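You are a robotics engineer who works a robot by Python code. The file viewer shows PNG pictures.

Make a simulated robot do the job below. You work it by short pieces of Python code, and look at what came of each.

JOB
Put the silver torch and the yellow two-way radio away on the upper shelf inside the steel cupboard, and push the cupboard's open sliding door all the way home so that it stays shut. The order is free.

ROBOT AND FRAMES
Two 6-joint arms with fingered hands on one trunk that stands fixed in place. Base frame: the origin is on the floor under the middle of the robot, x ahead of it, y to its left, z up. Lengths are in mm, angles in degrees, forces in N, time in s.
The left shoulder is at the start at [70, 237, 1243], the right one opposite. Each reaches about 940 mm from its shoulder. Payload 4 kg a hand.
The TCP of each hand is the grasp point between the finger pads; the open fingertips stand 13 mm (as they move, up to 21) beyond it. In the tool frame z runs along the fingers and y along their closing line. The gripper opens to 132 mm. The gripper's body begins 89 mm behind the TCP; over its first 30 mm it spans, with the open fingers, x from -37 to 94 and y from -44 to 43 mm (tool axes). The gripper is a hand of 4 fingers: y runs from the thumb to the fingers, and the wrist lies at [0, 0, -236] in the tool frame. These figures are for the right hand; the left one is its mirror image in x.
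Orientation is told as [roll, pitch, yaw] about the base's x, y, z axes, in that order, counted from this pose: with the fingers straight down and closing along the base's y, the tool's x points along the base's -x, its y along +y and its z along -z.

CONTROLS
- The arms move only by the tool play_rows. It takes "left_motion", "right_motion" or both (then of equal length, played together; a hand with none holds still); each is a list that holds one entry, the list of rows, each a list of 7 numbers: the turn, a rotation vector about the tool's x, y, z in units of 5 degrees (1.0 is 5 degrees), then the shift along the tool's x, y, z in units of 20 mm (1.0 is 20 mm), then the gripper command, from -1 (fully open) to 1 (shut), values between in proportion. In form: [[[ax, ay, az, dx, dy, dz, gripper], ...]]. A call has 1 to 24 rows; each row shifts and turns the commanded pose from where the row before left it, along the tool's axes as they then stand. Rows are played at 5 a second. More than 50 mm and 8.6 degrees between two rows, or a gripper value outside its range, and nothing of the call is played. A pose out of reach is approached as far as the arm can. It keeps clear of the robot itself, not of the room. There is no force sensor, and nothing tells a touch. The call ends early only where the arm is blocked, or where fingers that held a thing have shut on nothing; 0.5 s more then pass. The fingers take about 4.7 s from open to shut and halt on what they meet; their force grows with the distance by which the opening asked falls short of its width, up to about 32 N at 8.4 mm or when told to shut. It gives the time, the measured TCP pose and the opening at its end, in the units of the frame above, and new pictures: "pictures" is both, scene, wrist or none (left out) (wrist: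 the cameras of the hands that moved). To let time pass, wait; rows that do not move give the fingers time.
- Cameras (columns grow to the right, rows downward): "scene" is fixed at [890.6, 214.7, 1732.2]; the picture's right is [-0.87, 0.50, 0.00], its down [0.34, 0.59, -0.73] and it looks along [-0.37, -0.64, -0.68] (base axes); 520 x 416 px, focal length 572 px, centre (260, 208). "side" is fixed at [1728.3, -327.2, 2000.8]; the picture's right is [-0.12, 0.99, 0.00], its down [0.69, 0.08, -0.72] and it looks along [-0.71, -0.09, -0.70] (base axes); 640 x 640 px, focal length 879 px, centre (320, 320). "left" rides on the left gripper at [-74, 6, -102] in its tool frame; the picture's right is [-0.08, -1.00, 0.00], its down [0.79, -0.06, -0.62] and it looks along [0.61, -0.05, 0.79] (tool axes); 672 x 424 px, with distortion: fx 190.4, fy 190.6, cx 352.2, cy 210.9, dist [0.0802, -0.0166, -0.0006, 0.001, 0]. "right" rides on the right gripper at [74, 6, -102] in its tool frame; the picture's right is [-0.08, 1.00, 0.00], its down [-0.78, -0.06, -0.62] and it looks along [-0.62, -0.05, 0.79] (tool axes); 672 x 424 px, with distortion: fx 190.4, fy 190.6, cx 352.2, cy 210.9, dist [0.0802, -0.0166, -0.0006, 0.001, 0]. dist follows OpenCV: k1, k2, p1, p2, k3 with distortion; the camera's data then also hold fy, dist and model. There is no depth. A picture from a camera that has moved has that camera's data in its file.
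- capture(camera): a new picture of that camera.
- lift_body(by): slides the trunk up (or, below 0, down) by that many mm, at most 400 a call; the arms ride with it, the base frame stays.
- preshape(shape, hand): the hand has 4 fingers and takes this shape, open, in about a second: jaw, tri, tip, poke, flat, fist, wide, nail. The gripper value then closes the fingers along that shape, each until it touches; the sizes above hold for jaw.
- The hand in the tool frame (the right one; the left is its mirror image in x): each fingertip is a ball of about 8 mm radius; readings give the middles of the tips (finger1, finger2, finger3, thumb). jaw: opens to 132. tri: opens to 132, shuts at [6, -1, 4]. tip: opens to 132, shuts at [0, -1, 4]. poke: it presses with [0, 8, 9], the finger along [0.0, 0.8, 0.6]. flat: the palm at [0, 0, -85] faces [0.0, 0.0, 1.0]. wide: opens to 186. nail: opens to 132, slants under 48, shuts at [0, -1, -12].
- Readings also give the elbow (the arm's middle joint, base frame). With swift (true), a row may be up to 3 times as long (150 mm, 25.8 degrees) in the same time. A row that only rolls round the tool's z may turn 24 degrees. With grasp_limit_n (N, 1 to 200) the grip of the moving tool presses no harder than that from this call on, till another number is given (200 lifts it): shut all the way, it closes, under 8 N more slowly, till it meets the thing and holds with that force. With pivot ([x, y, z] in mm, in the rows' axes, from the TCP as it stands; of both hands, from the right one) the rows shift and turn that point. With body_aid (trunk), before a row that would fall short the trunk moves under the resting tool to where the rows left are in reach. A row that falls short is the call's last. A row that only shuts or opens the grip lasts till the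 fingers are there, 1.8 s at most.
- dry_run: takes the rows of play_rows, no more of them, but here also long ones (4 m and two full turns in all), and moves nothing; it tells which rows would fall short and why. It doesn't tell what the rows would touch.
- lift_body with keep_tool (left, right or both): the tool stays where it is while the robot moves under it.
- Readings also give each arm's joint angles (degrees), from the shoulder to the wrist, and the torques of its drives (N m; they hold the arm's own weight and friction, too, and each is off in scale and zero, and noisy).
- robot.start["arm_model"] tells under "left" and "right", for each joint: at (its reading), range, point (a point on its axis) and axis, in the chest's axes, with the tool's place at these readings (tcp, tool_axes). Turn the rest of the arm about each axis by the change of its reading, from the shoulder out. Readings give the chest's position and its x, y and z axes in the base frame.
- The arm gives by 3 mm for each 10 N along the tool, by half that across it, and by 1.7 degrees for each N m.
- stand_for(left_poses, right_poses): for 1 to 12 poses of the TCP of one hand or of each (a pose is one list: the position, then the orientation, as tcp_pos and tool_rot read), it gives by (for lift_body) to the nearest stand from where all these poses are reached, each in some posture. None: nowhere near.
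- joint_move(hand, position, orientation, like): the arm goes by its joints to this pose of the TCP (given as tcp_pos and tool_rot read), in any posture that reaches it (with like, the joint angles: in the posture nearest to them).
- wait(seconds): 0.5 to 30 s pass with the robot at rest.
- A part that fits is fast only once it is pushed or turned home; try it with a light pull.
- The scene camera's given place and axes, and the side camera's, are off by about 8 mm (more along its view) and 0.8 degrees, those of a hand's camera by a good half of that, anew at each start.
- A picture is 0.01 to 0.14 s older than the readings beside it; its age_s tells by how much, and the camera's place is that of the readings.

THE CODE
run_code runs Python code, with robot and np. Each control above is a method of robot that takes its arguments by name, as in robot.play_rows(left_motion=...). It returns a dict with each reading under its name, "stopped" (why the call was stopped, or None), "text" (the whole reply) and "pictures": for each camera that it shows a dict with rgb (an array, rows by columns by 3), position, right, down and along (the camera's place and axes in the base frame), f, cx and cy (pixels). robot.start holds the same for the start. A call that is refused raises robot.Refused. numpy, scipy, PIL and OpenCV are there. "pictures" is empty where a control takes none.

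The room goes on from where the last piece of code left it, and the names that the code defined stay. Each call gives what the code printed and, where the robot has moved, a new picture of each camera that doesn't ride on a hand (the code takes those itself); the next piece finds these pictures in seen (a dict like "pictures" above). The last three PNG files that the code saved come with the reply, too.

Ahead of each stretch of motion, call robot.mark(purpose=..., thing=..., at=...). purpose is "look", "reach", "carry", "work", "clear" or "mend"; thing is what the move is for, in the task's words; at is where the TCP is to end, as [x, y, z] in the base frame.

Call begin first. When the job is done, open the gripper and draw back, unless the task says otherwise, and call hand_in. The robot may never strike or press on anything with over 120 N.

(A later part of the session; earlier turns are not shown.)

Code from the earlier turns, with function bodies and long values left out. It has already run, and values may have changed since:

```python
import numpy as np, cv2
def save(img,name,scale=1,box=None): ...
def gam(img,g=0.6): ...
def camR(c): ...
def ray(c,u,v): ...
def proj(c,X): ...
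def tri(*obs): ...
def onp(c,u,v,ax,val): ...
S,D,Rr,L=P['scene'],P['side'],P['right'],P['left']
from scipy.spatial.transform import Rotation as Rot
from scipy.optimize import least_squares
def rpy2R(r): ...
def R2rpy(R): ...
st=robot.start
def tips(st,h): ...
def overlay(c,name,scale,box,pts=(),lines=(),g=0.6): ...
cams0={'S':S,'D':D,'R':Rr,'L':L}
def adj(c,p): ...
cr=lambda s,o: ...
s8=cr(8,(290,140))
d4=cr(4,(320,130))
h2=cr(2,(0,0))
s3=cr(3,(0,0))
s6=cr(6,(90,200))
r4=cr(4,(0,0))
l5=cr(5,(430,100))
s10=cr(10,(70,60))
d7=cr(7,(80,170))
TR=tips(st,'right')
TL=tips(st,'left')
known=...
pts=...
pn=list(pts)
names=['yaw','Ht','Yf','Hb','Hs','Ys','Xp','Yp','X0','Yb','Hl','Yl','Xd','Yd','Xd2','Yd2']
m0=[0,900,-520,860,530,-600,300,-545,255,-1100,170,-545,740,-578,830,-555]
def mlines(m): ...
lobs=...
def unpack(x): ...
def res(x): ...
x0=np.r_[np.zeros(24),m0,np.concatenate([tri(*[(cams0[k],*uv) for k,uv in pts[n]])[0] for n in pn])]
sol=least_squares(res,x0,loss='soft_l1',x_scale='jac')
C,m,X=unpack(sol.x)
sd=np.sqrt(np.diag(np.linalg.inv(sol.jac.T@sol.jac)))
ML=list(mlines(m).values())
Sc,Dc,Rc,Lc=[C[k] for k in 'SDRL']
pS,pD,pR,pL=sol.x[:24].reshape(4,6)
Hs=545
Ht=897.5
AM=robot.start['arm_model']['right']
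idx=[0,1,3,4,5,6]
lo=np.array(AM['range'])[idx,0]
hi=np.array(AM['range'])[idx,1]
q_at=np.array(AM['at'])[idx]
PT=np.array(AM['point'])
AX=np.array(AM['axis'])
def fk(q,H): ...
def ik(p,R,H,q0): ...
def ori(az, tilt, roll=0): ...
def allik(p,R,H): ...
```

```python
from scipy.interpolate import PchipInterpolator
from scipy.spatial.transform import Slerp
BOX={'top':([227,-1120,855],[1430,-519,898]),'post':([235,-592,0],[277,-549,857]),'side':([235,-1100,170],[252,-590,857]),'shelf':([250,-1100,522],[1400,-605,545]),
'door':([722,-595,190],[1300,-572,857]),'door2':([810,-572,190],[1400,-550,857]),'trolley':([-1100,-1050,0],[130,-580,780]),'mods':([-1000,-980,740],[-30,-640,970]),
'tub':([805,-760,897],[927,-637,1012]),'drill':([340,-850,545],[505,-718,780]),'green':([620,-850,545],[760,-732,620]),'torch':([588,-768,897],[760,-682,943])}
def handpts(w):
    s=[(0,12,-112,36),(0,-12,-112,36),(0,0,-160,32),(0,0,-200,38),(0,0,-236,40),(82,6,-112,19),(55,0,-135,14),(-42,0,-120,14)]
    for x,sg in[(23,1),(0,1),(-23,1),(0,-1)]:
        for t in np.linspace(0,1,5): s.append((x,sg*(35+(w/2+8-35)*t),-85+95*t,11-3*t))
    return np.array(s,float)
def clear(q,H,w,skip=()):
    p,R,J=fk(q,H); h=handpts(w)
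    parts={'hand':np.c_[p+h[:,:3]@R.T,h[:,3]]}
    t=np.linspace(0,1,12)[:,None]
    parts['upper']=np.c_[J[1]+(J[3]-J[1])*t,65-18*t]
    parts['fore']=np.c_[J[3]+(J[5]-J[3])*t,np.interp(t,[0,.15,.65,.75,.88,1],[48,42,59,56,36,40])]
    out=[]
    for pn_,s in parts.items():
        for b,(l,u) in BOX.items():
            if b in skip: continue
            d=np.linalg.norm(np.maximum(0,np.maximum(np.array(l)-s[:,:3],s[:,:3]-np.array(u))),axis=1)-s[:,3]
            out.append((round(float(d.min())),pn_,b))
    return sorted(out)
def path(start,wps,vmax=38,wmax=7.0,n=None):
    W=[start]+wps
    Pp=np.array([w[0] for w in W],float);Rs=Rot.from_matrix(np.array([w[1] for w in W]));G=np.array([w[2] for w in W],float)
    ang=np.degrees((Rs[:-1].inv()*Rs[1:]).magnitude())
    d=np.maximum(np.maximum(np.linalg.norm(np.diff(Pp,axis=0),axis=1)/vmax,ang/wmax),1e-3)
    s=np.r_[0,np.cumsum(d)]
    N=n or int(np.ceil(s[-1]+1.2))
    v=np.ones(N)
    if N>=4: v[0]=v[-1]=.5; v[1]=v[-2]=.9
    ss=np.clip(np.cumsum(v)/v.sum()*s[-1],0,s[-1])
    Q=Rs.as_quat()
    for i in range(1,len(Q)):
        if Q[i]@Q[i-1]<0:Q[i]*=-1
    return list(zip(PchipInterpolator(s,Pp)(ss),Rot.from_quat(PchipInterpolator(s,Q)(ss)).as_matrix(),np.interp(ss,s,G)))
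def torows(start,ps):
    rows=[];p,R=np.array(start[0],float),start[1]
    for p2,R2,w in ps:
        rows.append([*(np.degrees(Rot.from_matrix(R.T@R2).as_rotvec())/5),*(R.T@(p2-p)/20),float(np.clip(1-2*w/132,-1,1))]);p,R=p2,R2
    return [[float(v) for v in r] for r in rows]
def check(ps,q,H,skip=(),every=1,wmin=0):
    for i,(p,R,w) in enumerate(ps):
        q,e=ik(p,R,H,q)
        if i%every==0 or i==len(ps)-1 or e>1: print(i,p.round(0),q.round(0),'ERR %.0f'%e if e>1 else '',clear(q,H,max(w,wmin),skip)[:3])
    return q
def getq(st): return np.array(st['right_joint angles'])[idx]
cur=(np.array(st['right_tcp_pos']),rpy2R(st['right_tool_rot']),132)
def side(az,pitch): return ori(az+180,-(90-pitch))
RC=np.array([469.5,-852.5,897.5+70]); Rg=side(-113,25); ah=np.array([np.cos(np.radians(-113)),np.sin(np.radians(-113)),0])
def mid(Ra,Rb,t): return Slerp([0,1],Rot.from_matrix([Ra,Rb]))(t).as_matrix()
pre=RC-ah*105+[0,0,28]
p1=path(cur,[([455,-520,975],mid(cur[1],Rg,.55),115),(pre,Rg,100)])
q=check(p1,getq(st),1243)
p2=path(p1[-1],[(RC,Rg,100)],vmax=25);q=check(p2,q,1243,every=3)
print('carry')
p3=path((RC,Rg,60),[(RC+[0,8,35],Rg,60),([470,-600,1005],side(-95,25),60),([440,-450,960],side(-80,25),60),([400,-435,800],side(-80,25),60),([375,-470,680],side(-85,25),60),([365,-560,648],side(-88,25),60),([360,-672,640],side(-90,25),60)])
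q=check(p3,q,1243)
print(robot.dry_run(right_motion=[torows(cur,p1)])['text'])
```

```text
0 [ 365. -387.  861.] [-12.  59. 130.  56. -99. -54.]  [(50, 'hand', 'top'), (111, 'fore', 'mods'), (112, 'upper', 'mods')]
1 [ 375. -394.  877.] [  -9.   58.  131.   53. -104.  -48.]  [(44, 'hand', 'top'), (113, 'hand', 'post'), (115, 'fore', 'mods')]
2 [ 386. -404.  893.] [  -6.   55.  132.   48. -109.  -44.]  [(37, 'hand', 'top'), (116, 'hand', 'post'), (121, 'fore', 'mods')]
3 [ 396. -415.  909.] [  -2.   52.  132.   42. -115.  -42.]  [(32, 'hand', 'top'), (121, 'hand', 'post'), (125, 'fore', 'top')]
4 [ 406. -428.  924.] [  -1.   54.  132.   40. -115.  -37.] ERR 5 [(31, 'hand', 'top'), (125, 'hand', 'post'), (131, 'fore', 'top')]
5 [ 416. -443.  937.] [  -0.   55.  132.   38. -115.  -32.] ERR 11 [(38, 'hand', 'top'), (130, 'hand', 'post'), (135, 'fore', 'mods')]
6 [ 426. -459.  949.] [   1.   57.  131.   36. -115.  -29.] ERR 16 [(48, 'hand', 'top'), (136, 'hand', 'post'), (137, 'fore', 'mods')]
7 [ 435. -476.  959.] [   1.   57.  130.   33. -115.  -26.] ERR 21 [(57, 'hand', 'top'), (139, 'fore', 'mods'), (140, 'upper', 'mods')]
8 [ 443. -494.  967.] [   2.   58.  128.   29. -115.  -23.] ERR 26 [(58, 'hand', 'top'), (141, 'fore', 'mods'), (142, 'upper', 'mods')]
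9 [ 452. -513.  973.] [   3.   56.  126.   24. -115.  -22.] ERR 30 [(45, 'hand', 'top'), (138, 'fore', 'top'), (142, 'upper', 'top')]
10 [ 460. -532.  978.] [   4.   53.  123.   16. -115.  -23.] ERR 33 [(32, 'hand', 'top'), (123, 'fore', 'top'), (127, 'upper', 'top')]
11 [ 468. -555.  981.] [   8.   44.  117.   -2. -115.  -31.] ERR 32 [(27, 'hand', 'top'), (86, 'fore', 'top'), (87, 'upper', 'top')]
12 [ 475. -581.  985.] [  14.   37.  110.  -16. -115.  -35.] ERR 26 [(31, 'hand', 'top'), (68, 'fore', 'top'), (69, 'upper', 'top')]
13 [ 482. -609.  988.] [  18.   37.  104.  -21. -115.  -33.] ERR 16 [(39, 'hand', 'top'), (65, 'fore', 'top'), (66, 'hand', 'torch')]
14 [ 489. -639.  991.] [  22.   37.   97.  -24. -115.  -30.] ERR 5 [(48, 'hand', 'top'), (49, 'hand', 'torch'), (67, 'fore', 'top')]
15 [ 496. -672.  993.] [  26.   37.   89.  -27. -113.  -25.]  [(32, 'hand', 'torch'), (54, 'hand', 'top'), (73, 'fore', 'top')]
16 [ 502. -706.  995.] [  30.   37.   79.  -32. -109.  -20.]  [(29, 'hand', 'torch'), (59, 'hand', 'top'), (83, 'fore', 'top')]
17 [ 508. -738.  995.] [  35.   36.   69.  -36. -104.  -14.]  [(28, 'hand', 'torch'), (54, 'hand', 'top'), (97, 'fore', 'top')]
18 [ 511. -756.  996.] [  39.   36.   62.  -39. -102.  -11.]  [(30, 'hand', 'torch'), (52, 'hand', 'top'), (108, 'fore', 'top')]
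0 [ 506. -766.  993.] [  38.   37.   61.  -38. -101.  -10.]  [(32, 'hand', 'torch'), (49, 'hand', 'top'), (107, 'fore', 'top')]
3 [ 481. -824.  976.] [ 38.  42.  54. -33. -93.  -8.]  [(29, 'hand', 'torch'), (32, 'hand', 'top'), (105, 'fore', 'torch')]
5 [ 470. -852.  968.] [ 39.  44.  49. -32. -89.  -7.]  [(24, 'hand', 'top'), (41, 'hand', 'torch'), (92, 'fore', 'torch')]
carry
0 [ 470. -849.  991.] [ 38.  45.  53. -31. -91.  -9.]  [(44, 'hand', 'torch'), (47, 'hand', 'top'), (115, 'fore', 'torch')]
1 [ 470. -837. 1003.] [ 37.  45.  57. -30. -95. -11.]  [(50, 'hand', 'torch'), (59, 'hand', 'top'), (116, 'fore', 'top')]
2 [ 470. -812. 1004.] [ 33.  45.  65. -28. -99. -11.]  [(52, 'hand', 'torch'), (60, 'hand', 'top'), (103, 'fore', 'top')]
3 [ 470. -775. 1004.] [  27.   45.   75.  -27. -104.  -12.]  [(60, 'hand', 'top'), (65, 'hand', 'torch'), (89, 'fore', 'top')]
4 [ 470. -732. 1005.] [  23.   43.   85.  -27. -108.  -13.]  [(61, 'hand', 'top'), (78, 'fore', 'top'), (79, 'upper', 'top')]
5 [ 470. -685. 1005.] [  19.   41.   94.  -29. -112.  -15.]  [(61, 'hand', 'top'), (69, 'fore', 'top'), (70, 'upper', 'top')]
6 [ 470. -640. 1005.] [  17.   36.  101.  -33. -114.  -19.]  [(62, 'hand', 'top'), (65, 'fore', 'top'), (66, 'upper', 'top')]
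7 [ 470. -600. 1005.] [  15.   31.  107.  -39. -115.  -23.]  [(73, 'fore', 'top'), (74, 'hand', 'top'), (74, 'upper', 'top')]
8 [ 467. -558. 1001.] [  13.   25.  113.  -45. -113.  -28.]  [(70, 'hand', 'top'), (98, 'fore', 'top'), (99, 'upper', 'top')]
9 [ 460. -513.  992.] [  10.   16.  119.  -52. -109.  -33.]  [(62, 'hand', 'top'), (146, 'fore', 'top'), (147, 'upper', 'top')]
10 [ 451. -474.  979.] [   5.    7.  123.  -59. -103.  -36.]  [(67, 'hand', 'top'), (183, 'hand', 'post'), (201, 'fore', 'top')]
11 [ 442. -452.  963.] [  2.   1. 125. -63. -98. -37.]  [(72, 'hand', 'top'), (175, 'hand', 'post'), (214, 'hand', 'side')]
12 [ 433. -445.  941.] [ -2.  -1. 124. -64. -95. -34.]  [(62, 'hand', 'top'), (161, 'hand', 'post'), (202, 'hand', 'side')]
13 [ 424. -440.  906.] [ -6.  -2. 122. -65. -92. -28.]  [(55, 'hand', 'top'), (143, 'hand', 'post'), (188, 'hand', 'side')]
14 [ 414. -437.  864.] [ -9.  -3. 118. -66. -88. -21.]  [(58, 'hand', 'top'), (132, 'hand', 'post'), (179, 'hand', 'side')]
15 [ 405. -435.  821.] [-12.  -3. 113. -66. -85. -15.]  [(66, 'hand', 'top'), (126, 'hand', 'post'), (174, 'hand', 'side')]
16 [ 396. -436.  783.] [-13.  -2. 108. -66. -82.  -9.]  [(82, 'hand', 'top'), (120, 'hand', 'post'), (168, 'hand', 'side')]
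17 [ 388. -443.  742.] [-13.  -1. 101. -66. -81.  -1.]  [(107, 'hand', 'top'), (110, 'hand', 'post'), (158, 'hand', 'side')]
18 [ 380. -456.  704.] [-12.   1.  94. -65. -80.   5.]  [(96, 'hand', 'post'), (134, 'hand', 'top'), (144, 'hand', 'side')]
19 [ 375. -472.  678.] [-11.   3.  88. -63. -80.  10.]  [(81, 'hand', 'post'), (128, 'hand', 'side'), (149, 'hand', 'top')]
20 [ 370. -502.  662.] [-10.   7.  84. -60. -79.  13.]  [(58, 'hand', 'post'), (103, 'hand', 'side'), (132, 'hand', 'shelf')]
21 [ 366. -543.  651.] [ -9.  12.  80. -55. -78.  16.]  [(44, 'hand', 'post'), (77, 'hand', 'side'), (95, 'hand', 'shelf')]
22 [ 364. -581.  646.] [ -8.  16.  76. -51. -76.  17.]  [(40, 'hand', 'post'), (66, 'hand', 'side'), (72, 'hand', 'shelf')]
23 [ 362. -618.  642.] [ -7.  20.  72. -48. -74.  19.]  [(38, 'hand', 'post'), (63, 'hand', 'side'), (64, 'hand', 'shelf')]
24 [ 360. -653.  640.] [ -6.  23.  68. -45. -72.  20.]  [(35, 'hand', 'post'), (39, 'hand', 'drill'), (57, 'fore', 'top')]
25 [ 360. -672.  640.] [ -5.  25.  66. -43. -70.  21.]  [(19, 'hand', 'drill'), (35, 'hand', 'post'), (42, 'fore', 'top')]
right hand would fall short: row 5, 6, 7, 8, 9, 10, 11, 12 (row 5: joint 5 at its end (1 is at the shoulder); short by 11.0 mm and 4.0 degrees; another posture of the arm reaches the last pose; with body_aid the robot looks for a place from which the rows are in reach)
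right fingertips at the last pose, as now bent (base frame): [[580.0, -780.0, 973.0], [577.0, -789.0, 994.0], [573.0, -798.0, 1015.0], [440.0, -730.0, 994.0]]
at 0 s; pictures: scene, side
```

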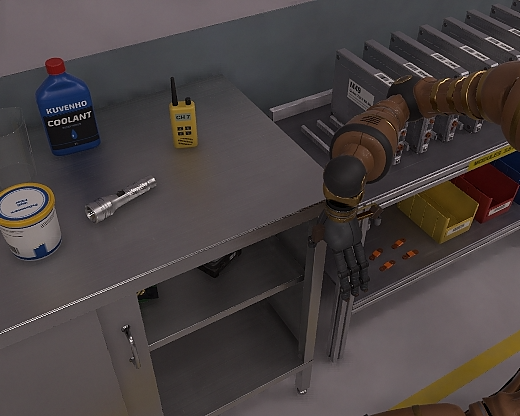

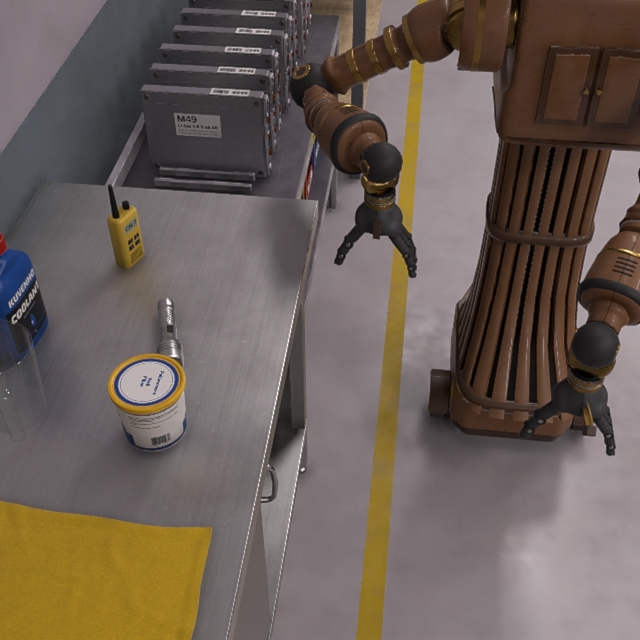

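```python
def jpath(start,q0,wps,H,vmax=42,wmax=7.6):
    # waypoints: (p,R,w) or (q,w); smooth in joint space, returned as tool poses
    qs=[ik(start[0],start[1],H,q0)[0]];G=[start[2]]
    for w in wps:
        if len(w)==2: qs.append(np.array(w[0],float));G.append(w[1])
        else:
            q,e=ik(np.array(w[0],float),w[1],H,qs[-1] if len(w)==3 else np.array(w[3],float)); assert e<1,(e,q); qs.append(q);G.append(w[2])
    qs=np.array(qs); s=np.r_[0,np.cumsum(np.linalg.norm(np.diff(qs,axis=0),axis=1))]
    f=PchipInterpolator(s,qs); u=np.linspace(0,s[-1],200); F=[fk(q,H) for q in f(u)]
    Pp=np.array([a[0] for a in F]);Rs=Rot.from_matrix(np.array([a[1] for a in F]))
    c=np.r_[0,np.cumsum(np.maximum(np.linalg.norm(np.diff(Pp,axis=0),axis=1)/vmax,np.degrees((Rs[:-1].inv()*Rs[1:]).magnitude())/wmax))]
    N=int(np.ceil(c[-1]+1.2));v=np.ones(N);v[0]=v[-1]=.5;v[1]=v[-2]=.9
    uu=np.interp(np.cumsum(v)/v.sum()*c[-1],c,u)
    return [(fk(f(x),H)[0],Rot.from_matrix(fk(f(x),H)[1]).as_matrix(),np.interp(x,s,G)) for x in uu]
p1=jpath(cur,getq(st),[([17,47,108,-2,-110,-30],115),(pre,Rg,100,[39,36,62,-39,-102,-11])],1243)
q=check(p1,getq(st),1243)
print(robot.dry_run(right_motion=[torows(cur,p1)])['text'])
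```

```text
0 [ 371. -394.  857.] [-12.  59. 128.  55. -98. -56.]  [(43, 'hand', 'top'), (111, 'fore', 'mods'), (112, 'upper', 'mods')]
1 [ 392. -413.  868.] [  -9.   58.  128.   50. -100.  -54.]  [(25, 'hand', 'top'), (115, 'fore', 'mods'), (116, 'upper', 'mods')]
2 [ 412. -433.  881.] [  -7.   57.  127.   45. -102.  -51.]  [(6, 'hand', 'top'), (119, 'fore', 'mods'), (120, 'upper', 'mods')]
3 [ 431. -454.  895.] [  -4.   56.  126.   40. -103.  -49.]  [(-5, 'hand', 'top'), (125, 'fore', 'mods'), (126, 'upper', 'mods')]
4 [ 448. -476.  910.] [  -2.   55.  125.   34. -105.  -47.]  [(12, 'hand', 'top'), (127, 'fore', 'top'), (131, 'fore', 'mods')]
5 [ 462. -497.  925.] [   1.   54.  123.   29. -106.  -45.]  [(28, 'hand', 'top'), (124, 'fore', 'top'), (137, 'upper', 'top')]
6 [ 475. -518.  940.] [   3.   53.  121.   24. -107.  -42.]  [(39, 'hand', 'top'), (121, 'fore', 'top'), (128, 'upper', 'top')]
7 [ 485. -539.  955.] [   6.   52.  119.   19. -108.  -40.]  [(30, 'hand', 'top'), (115, 'fore', 'top'), (119, 'upper', 'top')]
8 [ 494. -559.  970.] [   8.   51.  117.   14. -109.  -38.]  [(26, 'hand', 'top'), (109, 'fore', 'top'), (110, 'upper', 'top')]
9 [ 501. -580.  984.] [  11.   50.  114.    9. -109.  -35.]  [(41, 'hand', 'top'), (101, 'fore', 'top'), (102, 'upper', 'top')]
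10 [ 507. -599.  998.] [  14.   49.  112.    4. -110.  -33.]  [(57, 'hand', 'top'), (94, 'fore', 'top'), (95, 'upper', 'top')]
11 [ 512. -618. 1012.] [  16.   47.  109.   -1. -110.  -31.]  [(74, 'hand', 'top'), (88, 'fore', 'top'), (88, 'hand', 'torch')]
12 [ 516. -636. 1025.] [  19.   46.  105.   -6. -110.  -28.]  [(77, 'hand', 'torch'), (83, 'fore', 'top'), (84, 'upper', 'top')]
13 [ 518. -657. 1033.] [  22.   45.  101.  -11. -110.  -25.]  [(66, 'hand', 'torch'), (80, 'fore', 'top'), (81, 'upper', 'top')]
14 [ 519. -678. 1037.] [  25.   43.   95.  -17. -109.  -23.]  [(62, 'hand', 'torch'), (81, 'fore', 'top'), (82, 'upper', 'top')]
15 [ 518. -701. 1035.] [  29.   41.   88.  -23. -108.  -20.]  [(62, 'hand', 'torch'), (84, 'fore', 'top'), (85, 'upper', 'top')]
16 [ 515. -724. 1026.] [  32.   39.   79.  -29. -106.  -16.]  [(54, 'hand', 'torch'), (91, 'fore', 'top'), (92, 'upper', 'top')]
17 [ 512. -745. 1010.] [  36.   37.   69.  -35. -104.  -13.]  [(39, 'hand', 'torch'), (70, 'hand', 'top'), (101, 'fore', 'top')]
18 [ 511. -756.  996.] [  39.   36.   62.  -39. -102.  -11.]  [(30, 'hand', 'torch'), (52, 'hand', 'top'), (108, 'fore', 'top')]
every row is in reach
right fingertips at the last pose, as now bent (base frame): [[580.0, -780.0, 973.0], [577.0, -789.0, 994.0], [573.0, -798.0, 1015.0], [440.0, -730.0, 994.0]]
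at 0 s; pictures: scene, side
```

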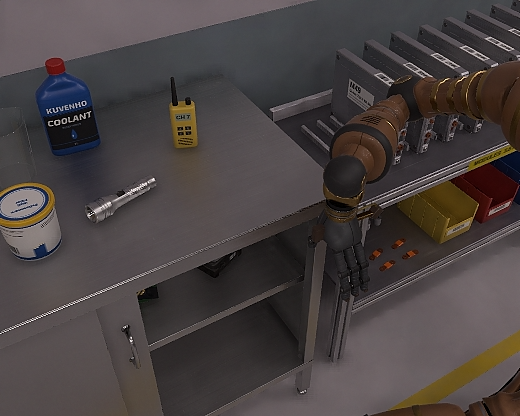

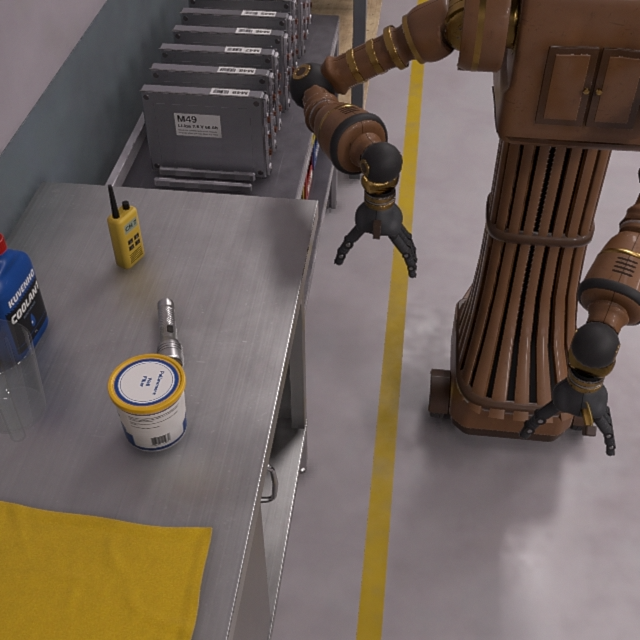

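```python
p1=jpath(cur,getq(st),[([3,52,127,42,-108,-47],122),([18,45,108,-2,-110,-30],112),(pre,Rg,100,[39,36,62,-39,-102,-11])],1243)
q=check(p1,getq(st),1243)
```

```text
0 [ 376. -389.  863.] [ -10.   58.  128.   56. -100.  -56.]  [(49, 'hand', 'top'), (113, 'fore', 'mods'), (114, 'upper', 'mods')]
1 [ 402. -399.  884.] [  -5.   56.  128.   52. -103.  -53.]  [(40, 'hand', 'top'), (122, 'fore', 'mods'), (123, 'upper', 'mods')]
2 [ 427. -411.  905.] [  -1.   54.  128.   47. -106.  -50.]  [(31, 'hand', 'top'), (127, 'fore', 'top'), (134, 'fore', 'mods')]
3 [ 450. -423.  924.] [   3.   52.  127.   43. -108.  -47.]  [(30, 'hand', 'top'), (121, 'fore', 'top'), (125, 'upper', 'top')]
4 [ 470. -438.  940.] [   5.   51.  126.   37. -108.  -45.]  [(36, 'hand', 'top'), (114, 'fore', 'top'), (115, 'upper', 'top')]
5 [ 486. -458.  953.] [   7.   50.  125.   32. -109.  -43.]  [(47, 'hand', 'top'), (107, 'fore', 'top'), (108, 'upper', 'top')]
6 [ 498. -481.  964.] [   9.   49.  123.   27. -109.  -41.]  [(59, 'hand', 'top'), (101, 'fore', 'top'), (102, 'upper', 'top')]
7 [ 507. -506.  974.] [  11.   48.  120.   21. -109.  -39.]  [(70, 'hand', 'top'), (95, 'fore', 'top'), (96, 'upper', 'top')]
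8 [ 514. -531.  984.] [  12.   48.  118.   15. -110.  -37.]  [(58, 'hand', 'top'), (91, 'fore', 'top'), (92, 'upper', 'top')]
9 [ 518. -557.  992.] [  14.   47.  115.   10. -110.  -35.]  [(55, 'hand', 'top'), (87, 'fore', 'top'), (88, 'upper', 'top')]
10 [ 520. -582. 1001.] [  16.   46.  112.    4. -110.  -33.]  [(64, 'hand', 'top'), (83, 'fore', 'top'), (84, 'upper', 'top')]
11 [ 521. -606. 1009.] [  18.   45.  109.   -1. -110.  -30.]  [(73, 'hand', 'top'), (80, 'fore', 'top'), (81, 'upper', 'top')]
12 [ 522. -628. 1017.] [  20.   44.  105.   -6. -110.  -28.]  [(77, 'fore', 'top'), (78, 'upper', 'top'), (79, 'hand', 'torch')]
13 [ 522. -651. 1023.] [  23.   43.  100.  -12. -109.  -25.]  [(61, 'hand', 'torch'), (76, 'fore', 'top'), (77, 'upper', 'top')]
14 [ 521. -675. 1026.] [  25.   42.   94.  -17. -109.  -23.]  [(51, 'hand', 'torch'), (78, 'fore', 'top'), (79, 'upper', 'top')]
15 [ 519. -699. 1025.] [  28.   40.   88.  -23. -107.  -20.]  [(51, 'hand', 'torch'), (82, 'fore', 'top'), (83, 'upper', 'top')]
16 [ 516. -723. 1019.] [  32.   39.   79.  -29. -106.  -16.]  [(46, 'hand', 'torch'), (85, 'hand', 'top'), (90, 'fore', 'top')]
17 [ 513. -745. 1007.] [  36.   37.   69.  -35. -103.  -13.]  [(36, 'hand', 'torch'), (67, 'hand', 'top'), (100, 'fore', 'top')]
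18 [ 511. -756.  996.] [  39.   36.   62.  -39. -102.  -11.]  [(30, 'hand', 'torch'), (52, 'hand', 'top'), (108, 'fore', 'top')]
at 0 s; pictures: none, as the robot has not moved
```

```python
log=[]
def play(ps,pictures='wrist',**kw):
    global cur,st
    rows=torows(cur,ps)
    for i in range(0,len(rows),24):
        last=i+24>=len(rows)
        st=robot.play_rows(right_motion=[rows[i:i+24]],**({'pictures':pictures} if last and pictures else {}),**kw)
        if st['stopped']: break
    log.append(st)
    cur=(np.array(ps[-1][0],float),ps[-1][1],ps[-1][2])
    Rm=rpy2R(st['right_tool_rot'])
    print('stopped',st['stopped'],'t',st['time_s'],'tcp',st['right_tcp_pos'],'err',np.array(st['right_tcp_pos'])-cur[0],'roterr',np.degrees(Rot.from_matrix(Rm@cur[1].T).as_rotvec()),'w',st['right_grip_width'])
    print('  q',st['right_joint angles'],'tq',st['right_joint torques'],'chest',st['chest position'],'tips',st['right_fingertips'])
    if st['stopped']: print(st['text']); raise RuntimeError('stopped')
    return st
robot.mark(purpose='reach',thing='yellow two-way radio',at=RC.tolist())
play(p1)
print(st['text'])
W1=st['pictures']['right']
ex=np.array([-ah[1],ah[0],0])
def boxlines(c,ex,ey,a,b,h):
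    cs=[c+ex*sa*a+ey*sb*b for sa,sb in[(1,1),(1,-1),(-1,-1),(-1,1)]];u=np.array([0,0,h])
    return [(cs[i],cs[(i+1)%4]) for i in range(4)]+[(cs[i]+u,cs[(i+1)%4]+u) for i in range(4)]+[(k,k+u) for k in cs]
RB=boxlines(np.array([469.5,-852.5,897.5]),ex,ah,29,16.5,118)
overlay(W1,'a.png',2,None,list(tips(st,'right'))+list(X[:7]),RB+ML)
```

```text
stopped None t 4.4 tcp [510.0, -755.5, 994.6] err [-0.53  0.35 -0.9 ] roterr [ 0.13  0.04 -0.08] w 98.0
  q [38.6, 36.1, 0.0, 61.8, -38.4, -101.8, -10.8] tq [15.93, 12.17, 0.85, 6.39, -1.22, 0.13, 0.03] chest [-0.2, -0.8, 1242.6] tips [[23.6, 58.0, 5.5], [0.1, 58.2, 5.2], [-22.9, 57.3, 5.3], [0.0, -59.3, 2.9]]
time_s: 4.4
left_tcp_pos: [666.4, -8.7, 734.3]
left_tool_rot: [0.1, 0.2, 0.0]
left_grip_width: 131.9
left_shape: jaw
left_fingertips: [[-22.3, 73.7, 5.5], [-0.6, 74.2, 4.8], [22.6, 73.8, 5.3], [0.1, -75.8, 3.7]]
left_joint angles: [64.5, -20.5, 0.0, 1.9, -9.3, -68.3, 112.2]
left_joint torques: [23.64, -2.23, 0.35, 7.73, -0.24, -0.24, 0.17]
left_elbow: [388.0, 111.0, 1128.2]
right_tcp_pos: [510.0, -755.5, 994.6]
right_tool_rot: [-0.2, -64.9, -112.9]
right_grip_width: 98.0
right_shape: jaw
right_fingertips: [[23.6, 58.0, 5.5], [0.1, 58.2, 5.2], [-22.9, 57.3, 5.3], [0.0, -59.3, 2.9]]
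right_joint angles: [38.6, 36.1, 0.0, 61.8, -38.4, -101.8, -10.8]
right_joint torques: [15.93, 12.17, 0.85, 6.39, -1.22, 0.13, 0.03]
right_elbow: [275.0, -447.4, 1036.6]
right joints allow a turn about the tool's z of: [180.0, -160.0]
trunk travel left (down, up): [-725.0, 215.0]
chest position: [-0.2, -0.8, 1242.6]
chest axes: [[1.0, 0.0, -0.0002], [0.0, 1.0, 0.0001], [0.0002, -0.0001, 1.0]]
at 4 s; pictures: scene, side, a.png
```

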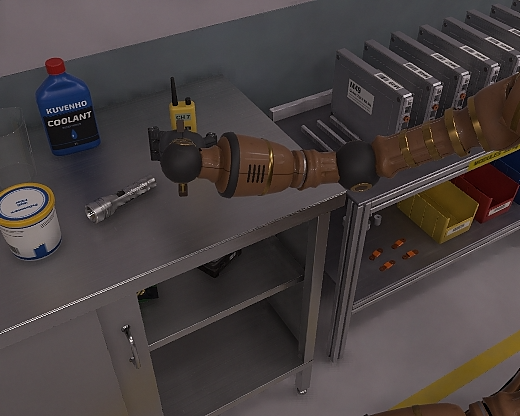

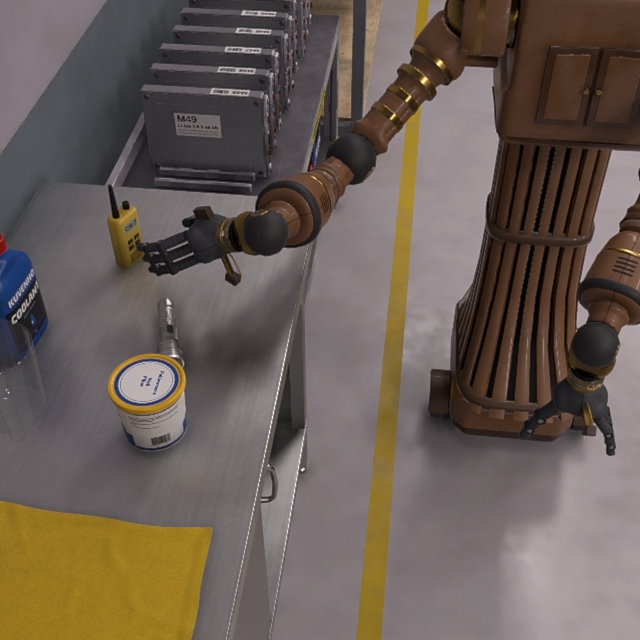

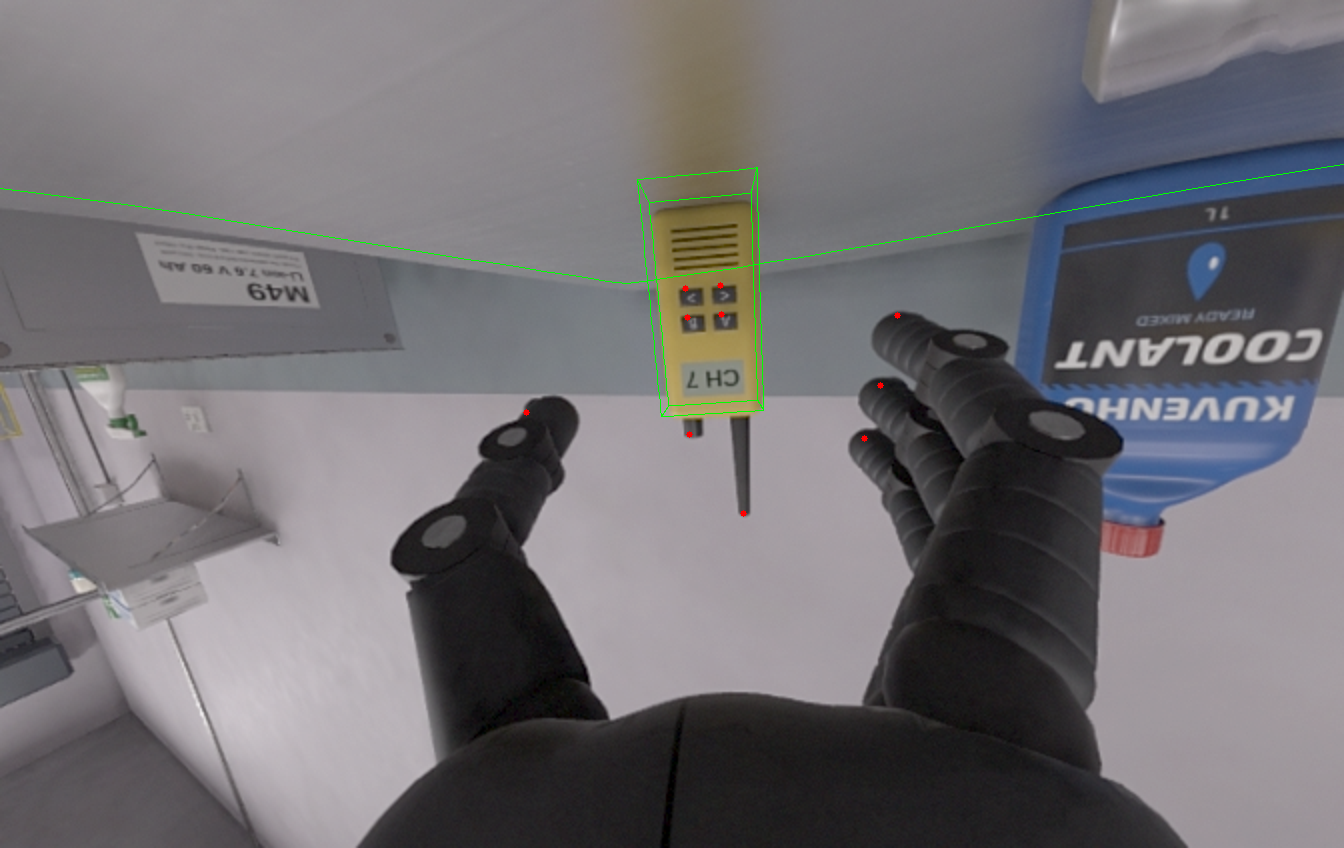

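```python
def adjR(c,p=None):
    p=pR if p is None else p
    M=camR(c)@camR(Rr).T
    return adj(c,np.r_[M@p[:3],M@p[3:]])
seen1=dict(seen); st1=st
W1c=adjR(W1)
overlay(W1c,'a.png',5,(230,0,672,280),list(tips(st,'right'))+list(X[:7]),RB+ML)
wr=np.array(st['right_tcp_pos'])+rpy2R(st['right_tool_rot'])@[0,0,-236]
overlay(adj(seen['scene'],pS),'b.png',6,(130,70,400,210),list(tips(st,'right'))+[wr,st['right_elbow']],RB)
overlay(adj(seen['side'],pD),'c.png',5,(90,120,400,310),list(tips(st,'right'))+[wr,st['right_elbow']],RB)
```

```text
at 4 s; pictures: b.png, c.png
```

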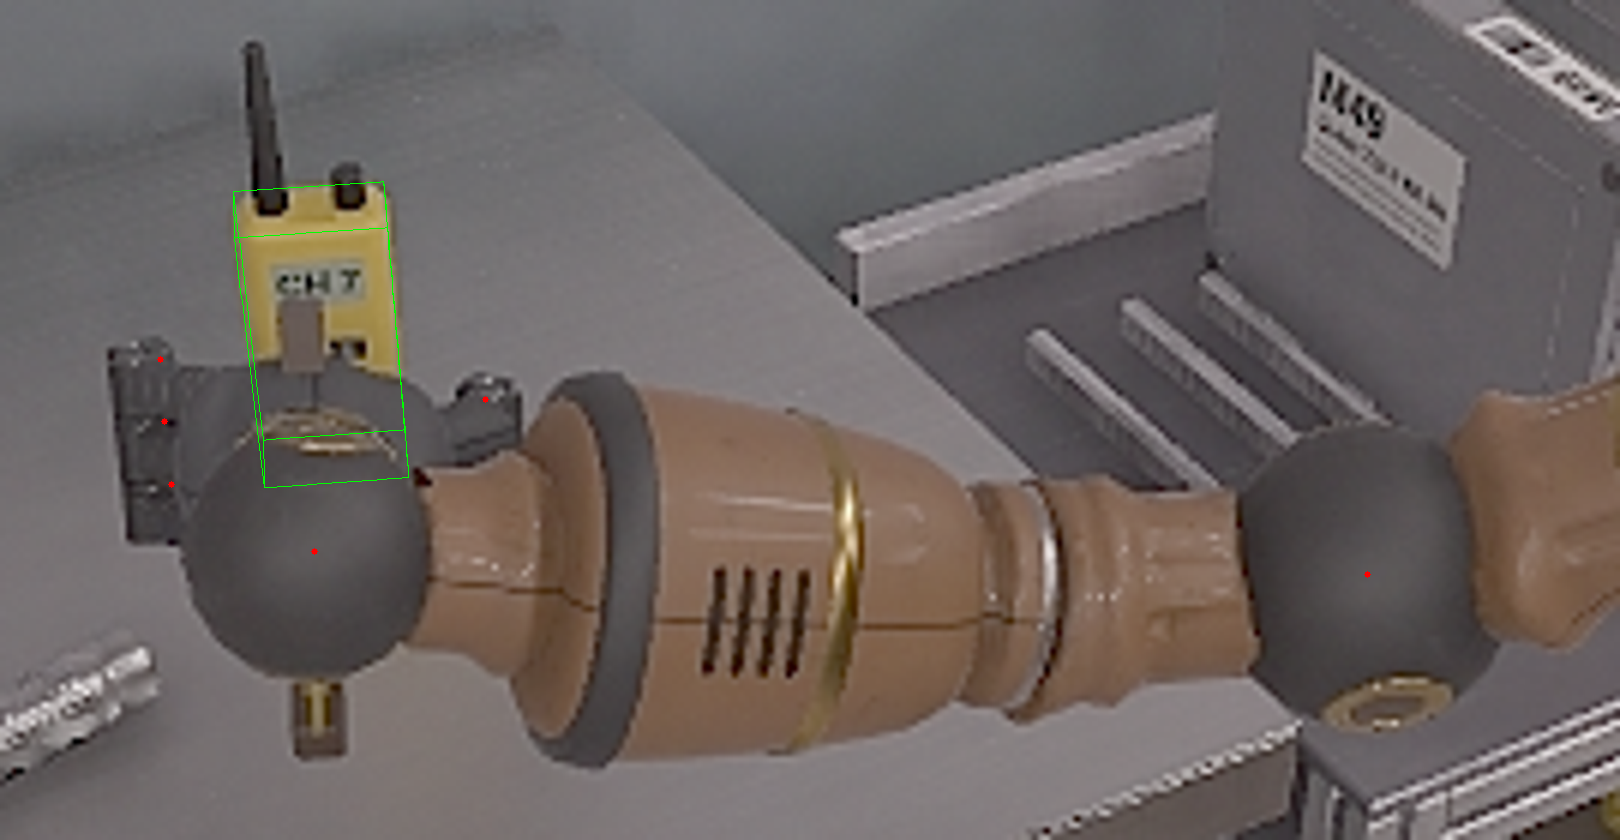

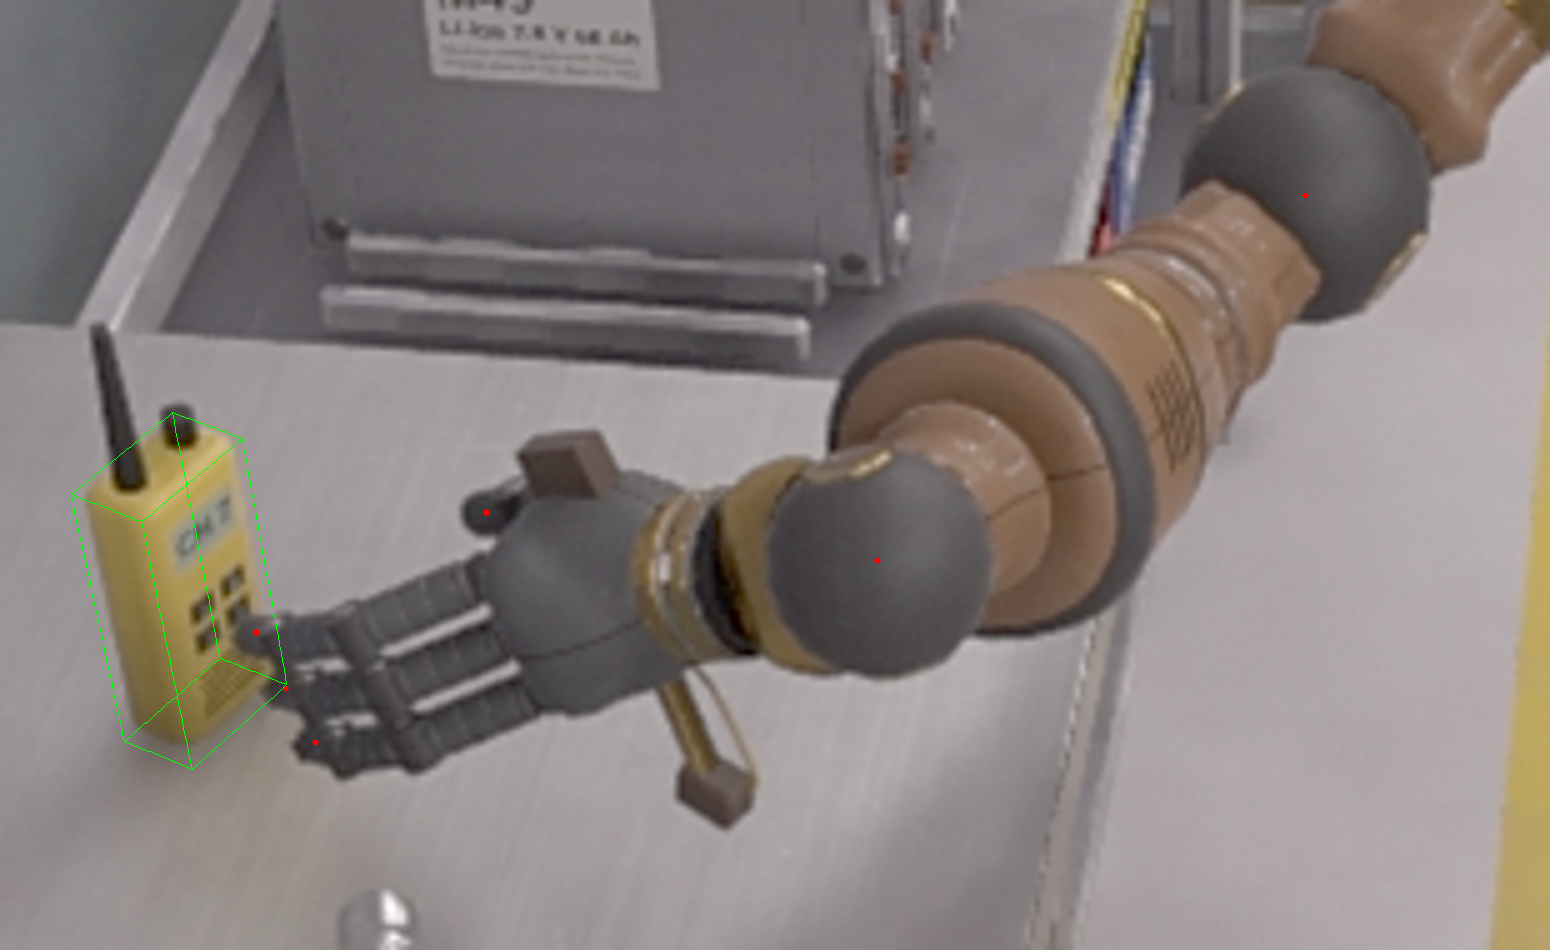

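```python
overlay(W1c,'a.png',4,(230,0,630,280),list(tips(st,'right'))+list(X[:7]),RB+ML)
for n,uv in [('ant',h2(744,514)),('knob',h2(693,436)),('k1',h2(725,321)),('k2',h2(693,323)),('k3',h2(724,294)),('k4',h2(691,297))]:
    print(n,tri((W1c,*uv),*[(C[k],*u) for k,u in pts[n]]))
print(onp(W1c,*h2(703,204),1,-840))
```

```text
ant (array([ 481.9, -860. , 1084.9]), [0.6, 0.9, 0.6])
knob (array([ 454. , -847.8, 1029.1]), [0.8, 1.4, 1.0])
k1 (array([ 482.8, -841.2,  960.1]), [1.3, 1.3, 1.2])
k2 (array([ 465.9, -834.3,  959.9]), [1.4, 0.9, 1.5])
k3 (array([ 482.9, -841. ,  946. ]), [1.3, 1.1, 1.1])
k4 (array([ 466.1, -834.3,  946.1]), [1.2, 0.9, 1.1])
[ 474.4 -840.   900.2]
at 4 s; pictures: a.png
```

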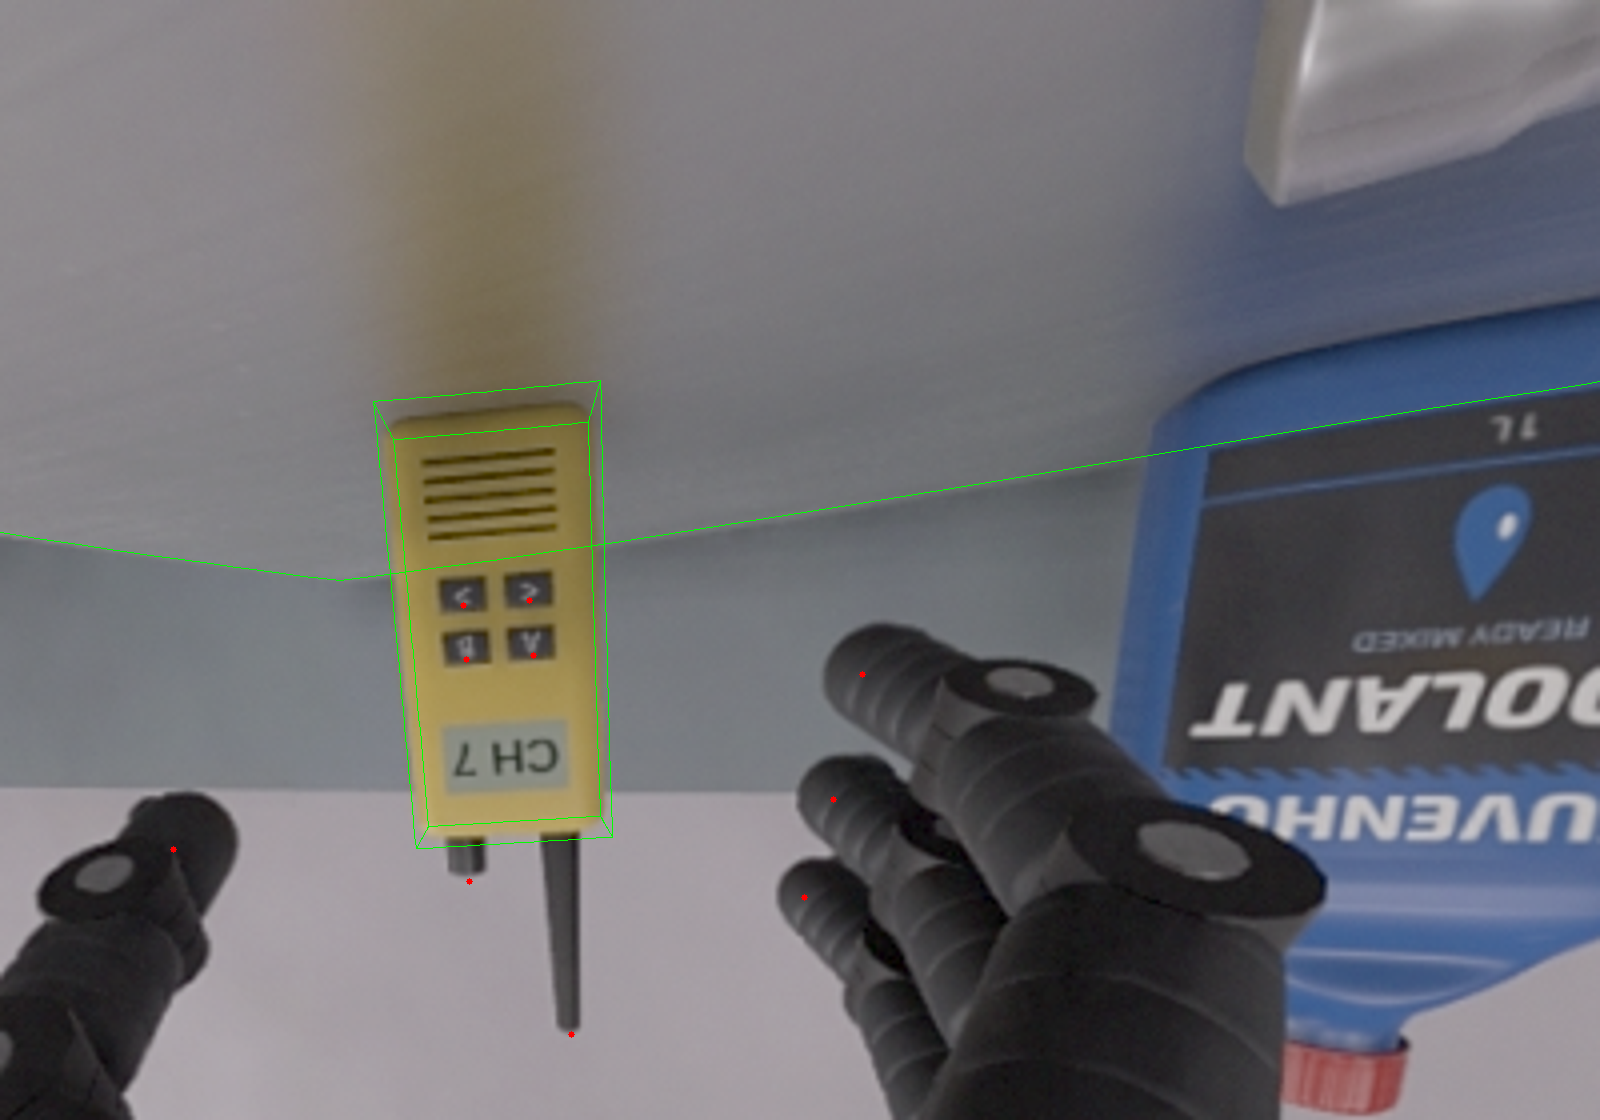

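```python
Rg=side(-113,22)
Gc=np.array([468.3,-853.3,970.0])   # where the fingertips meet
RC=Gc-Rg@[0,-0.7,4.0]
p2=path(cur,[(RC,Rg,82)],vmax=24)
check(p2,getq(st),1243)
play(p2,pictures=None)
play([(RC,Rg,0)],grasp_limit_n=20)
W2c=adjR(st['pictures']['right'])
overlay(W2c,'a.png',2,None,list(tips(st,'right')))
```

```text
0 [ 506. -766.  993.] [  38.   37.   61.  -38. -101.  -10.]  [(32, 'hand', 'torch'), (48, 'hand', 'top'), (107, 'fore', 'top')]
1 [ 499. -783.  988.] [ 38.  38.  59. -37. -98.  -9.]  [(22, 'hand', 'torch'), (42, 'hand', 'top'), (107, 'fore', 'top')]
2 [ 490. -803.  983.] [ 38.  40.  57. -36. -96.  -8.]  [(21, 'hand', 'torch'), (36, 'hand', 'top'), (108, 'fore', 'top')]
3 [ 482. -823.  978.] [ 38.  41.  54. -36. -93.  -7.]  [(29, 'hand', 'top'), (29, 'hand', 'torch'), (102, 'fore', 'torch')]
4 [ 475. -840.  974.] [ 38.  42.  51. -35. -90.  -7.]  [(24, 'hand', 'top'), (36, 'hand', 'torch'), (91, 'fore', 'torch')]
5 [ 470. -850.  971.] [ 38.  43.  49. -35. -89.  -6.]  [(20, 'hand', 'top'), (41, 'hand', 'torch'), (86, 'fore', 'torch')]
stopped None t 6.1 tcp [470.1, -850.8, 970.8] err [-0.29 -0.64 -0.7 ] roterr [0.18 0.17 0.14] w 81.4
  q [38.1, 42.9, 0.0, 49.2, -35.2, -88.8, -6.3] tq [14.42, 13.85, 1.17, 6.31, -1.18, -0.06, 0.03] chest [0.3, -0.9, 1242.6] tips [[23.1, 49.3, 6.2], [0.1, 48.6, 5.9], [-23.7, 49.3, 6.0], [-0.3, -50.4, 3.3]]
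stopped None t 8.3 tcp [469.5, -849.9, 971.5] err [-0.89  0.26  0.  ] roterr [0.27 0.13 0.14] w 51.8
  q [37.9, 43.0, 0.0, 49.6, -35.0, -88.9, -6.4] tq [14.98, 14.51, 0.94, 6.18, -1.38, 0.19, 0.03] chest [0.0, -0.9, 1242.6] tips [[22.9, 32.2, 5.1], [0.0, 32.5, 4.6], [-22.1, 32.4, 5.0], [1.0, -37.3, 3.5]]
at 8 s; pictures: scene, side, a.png
```

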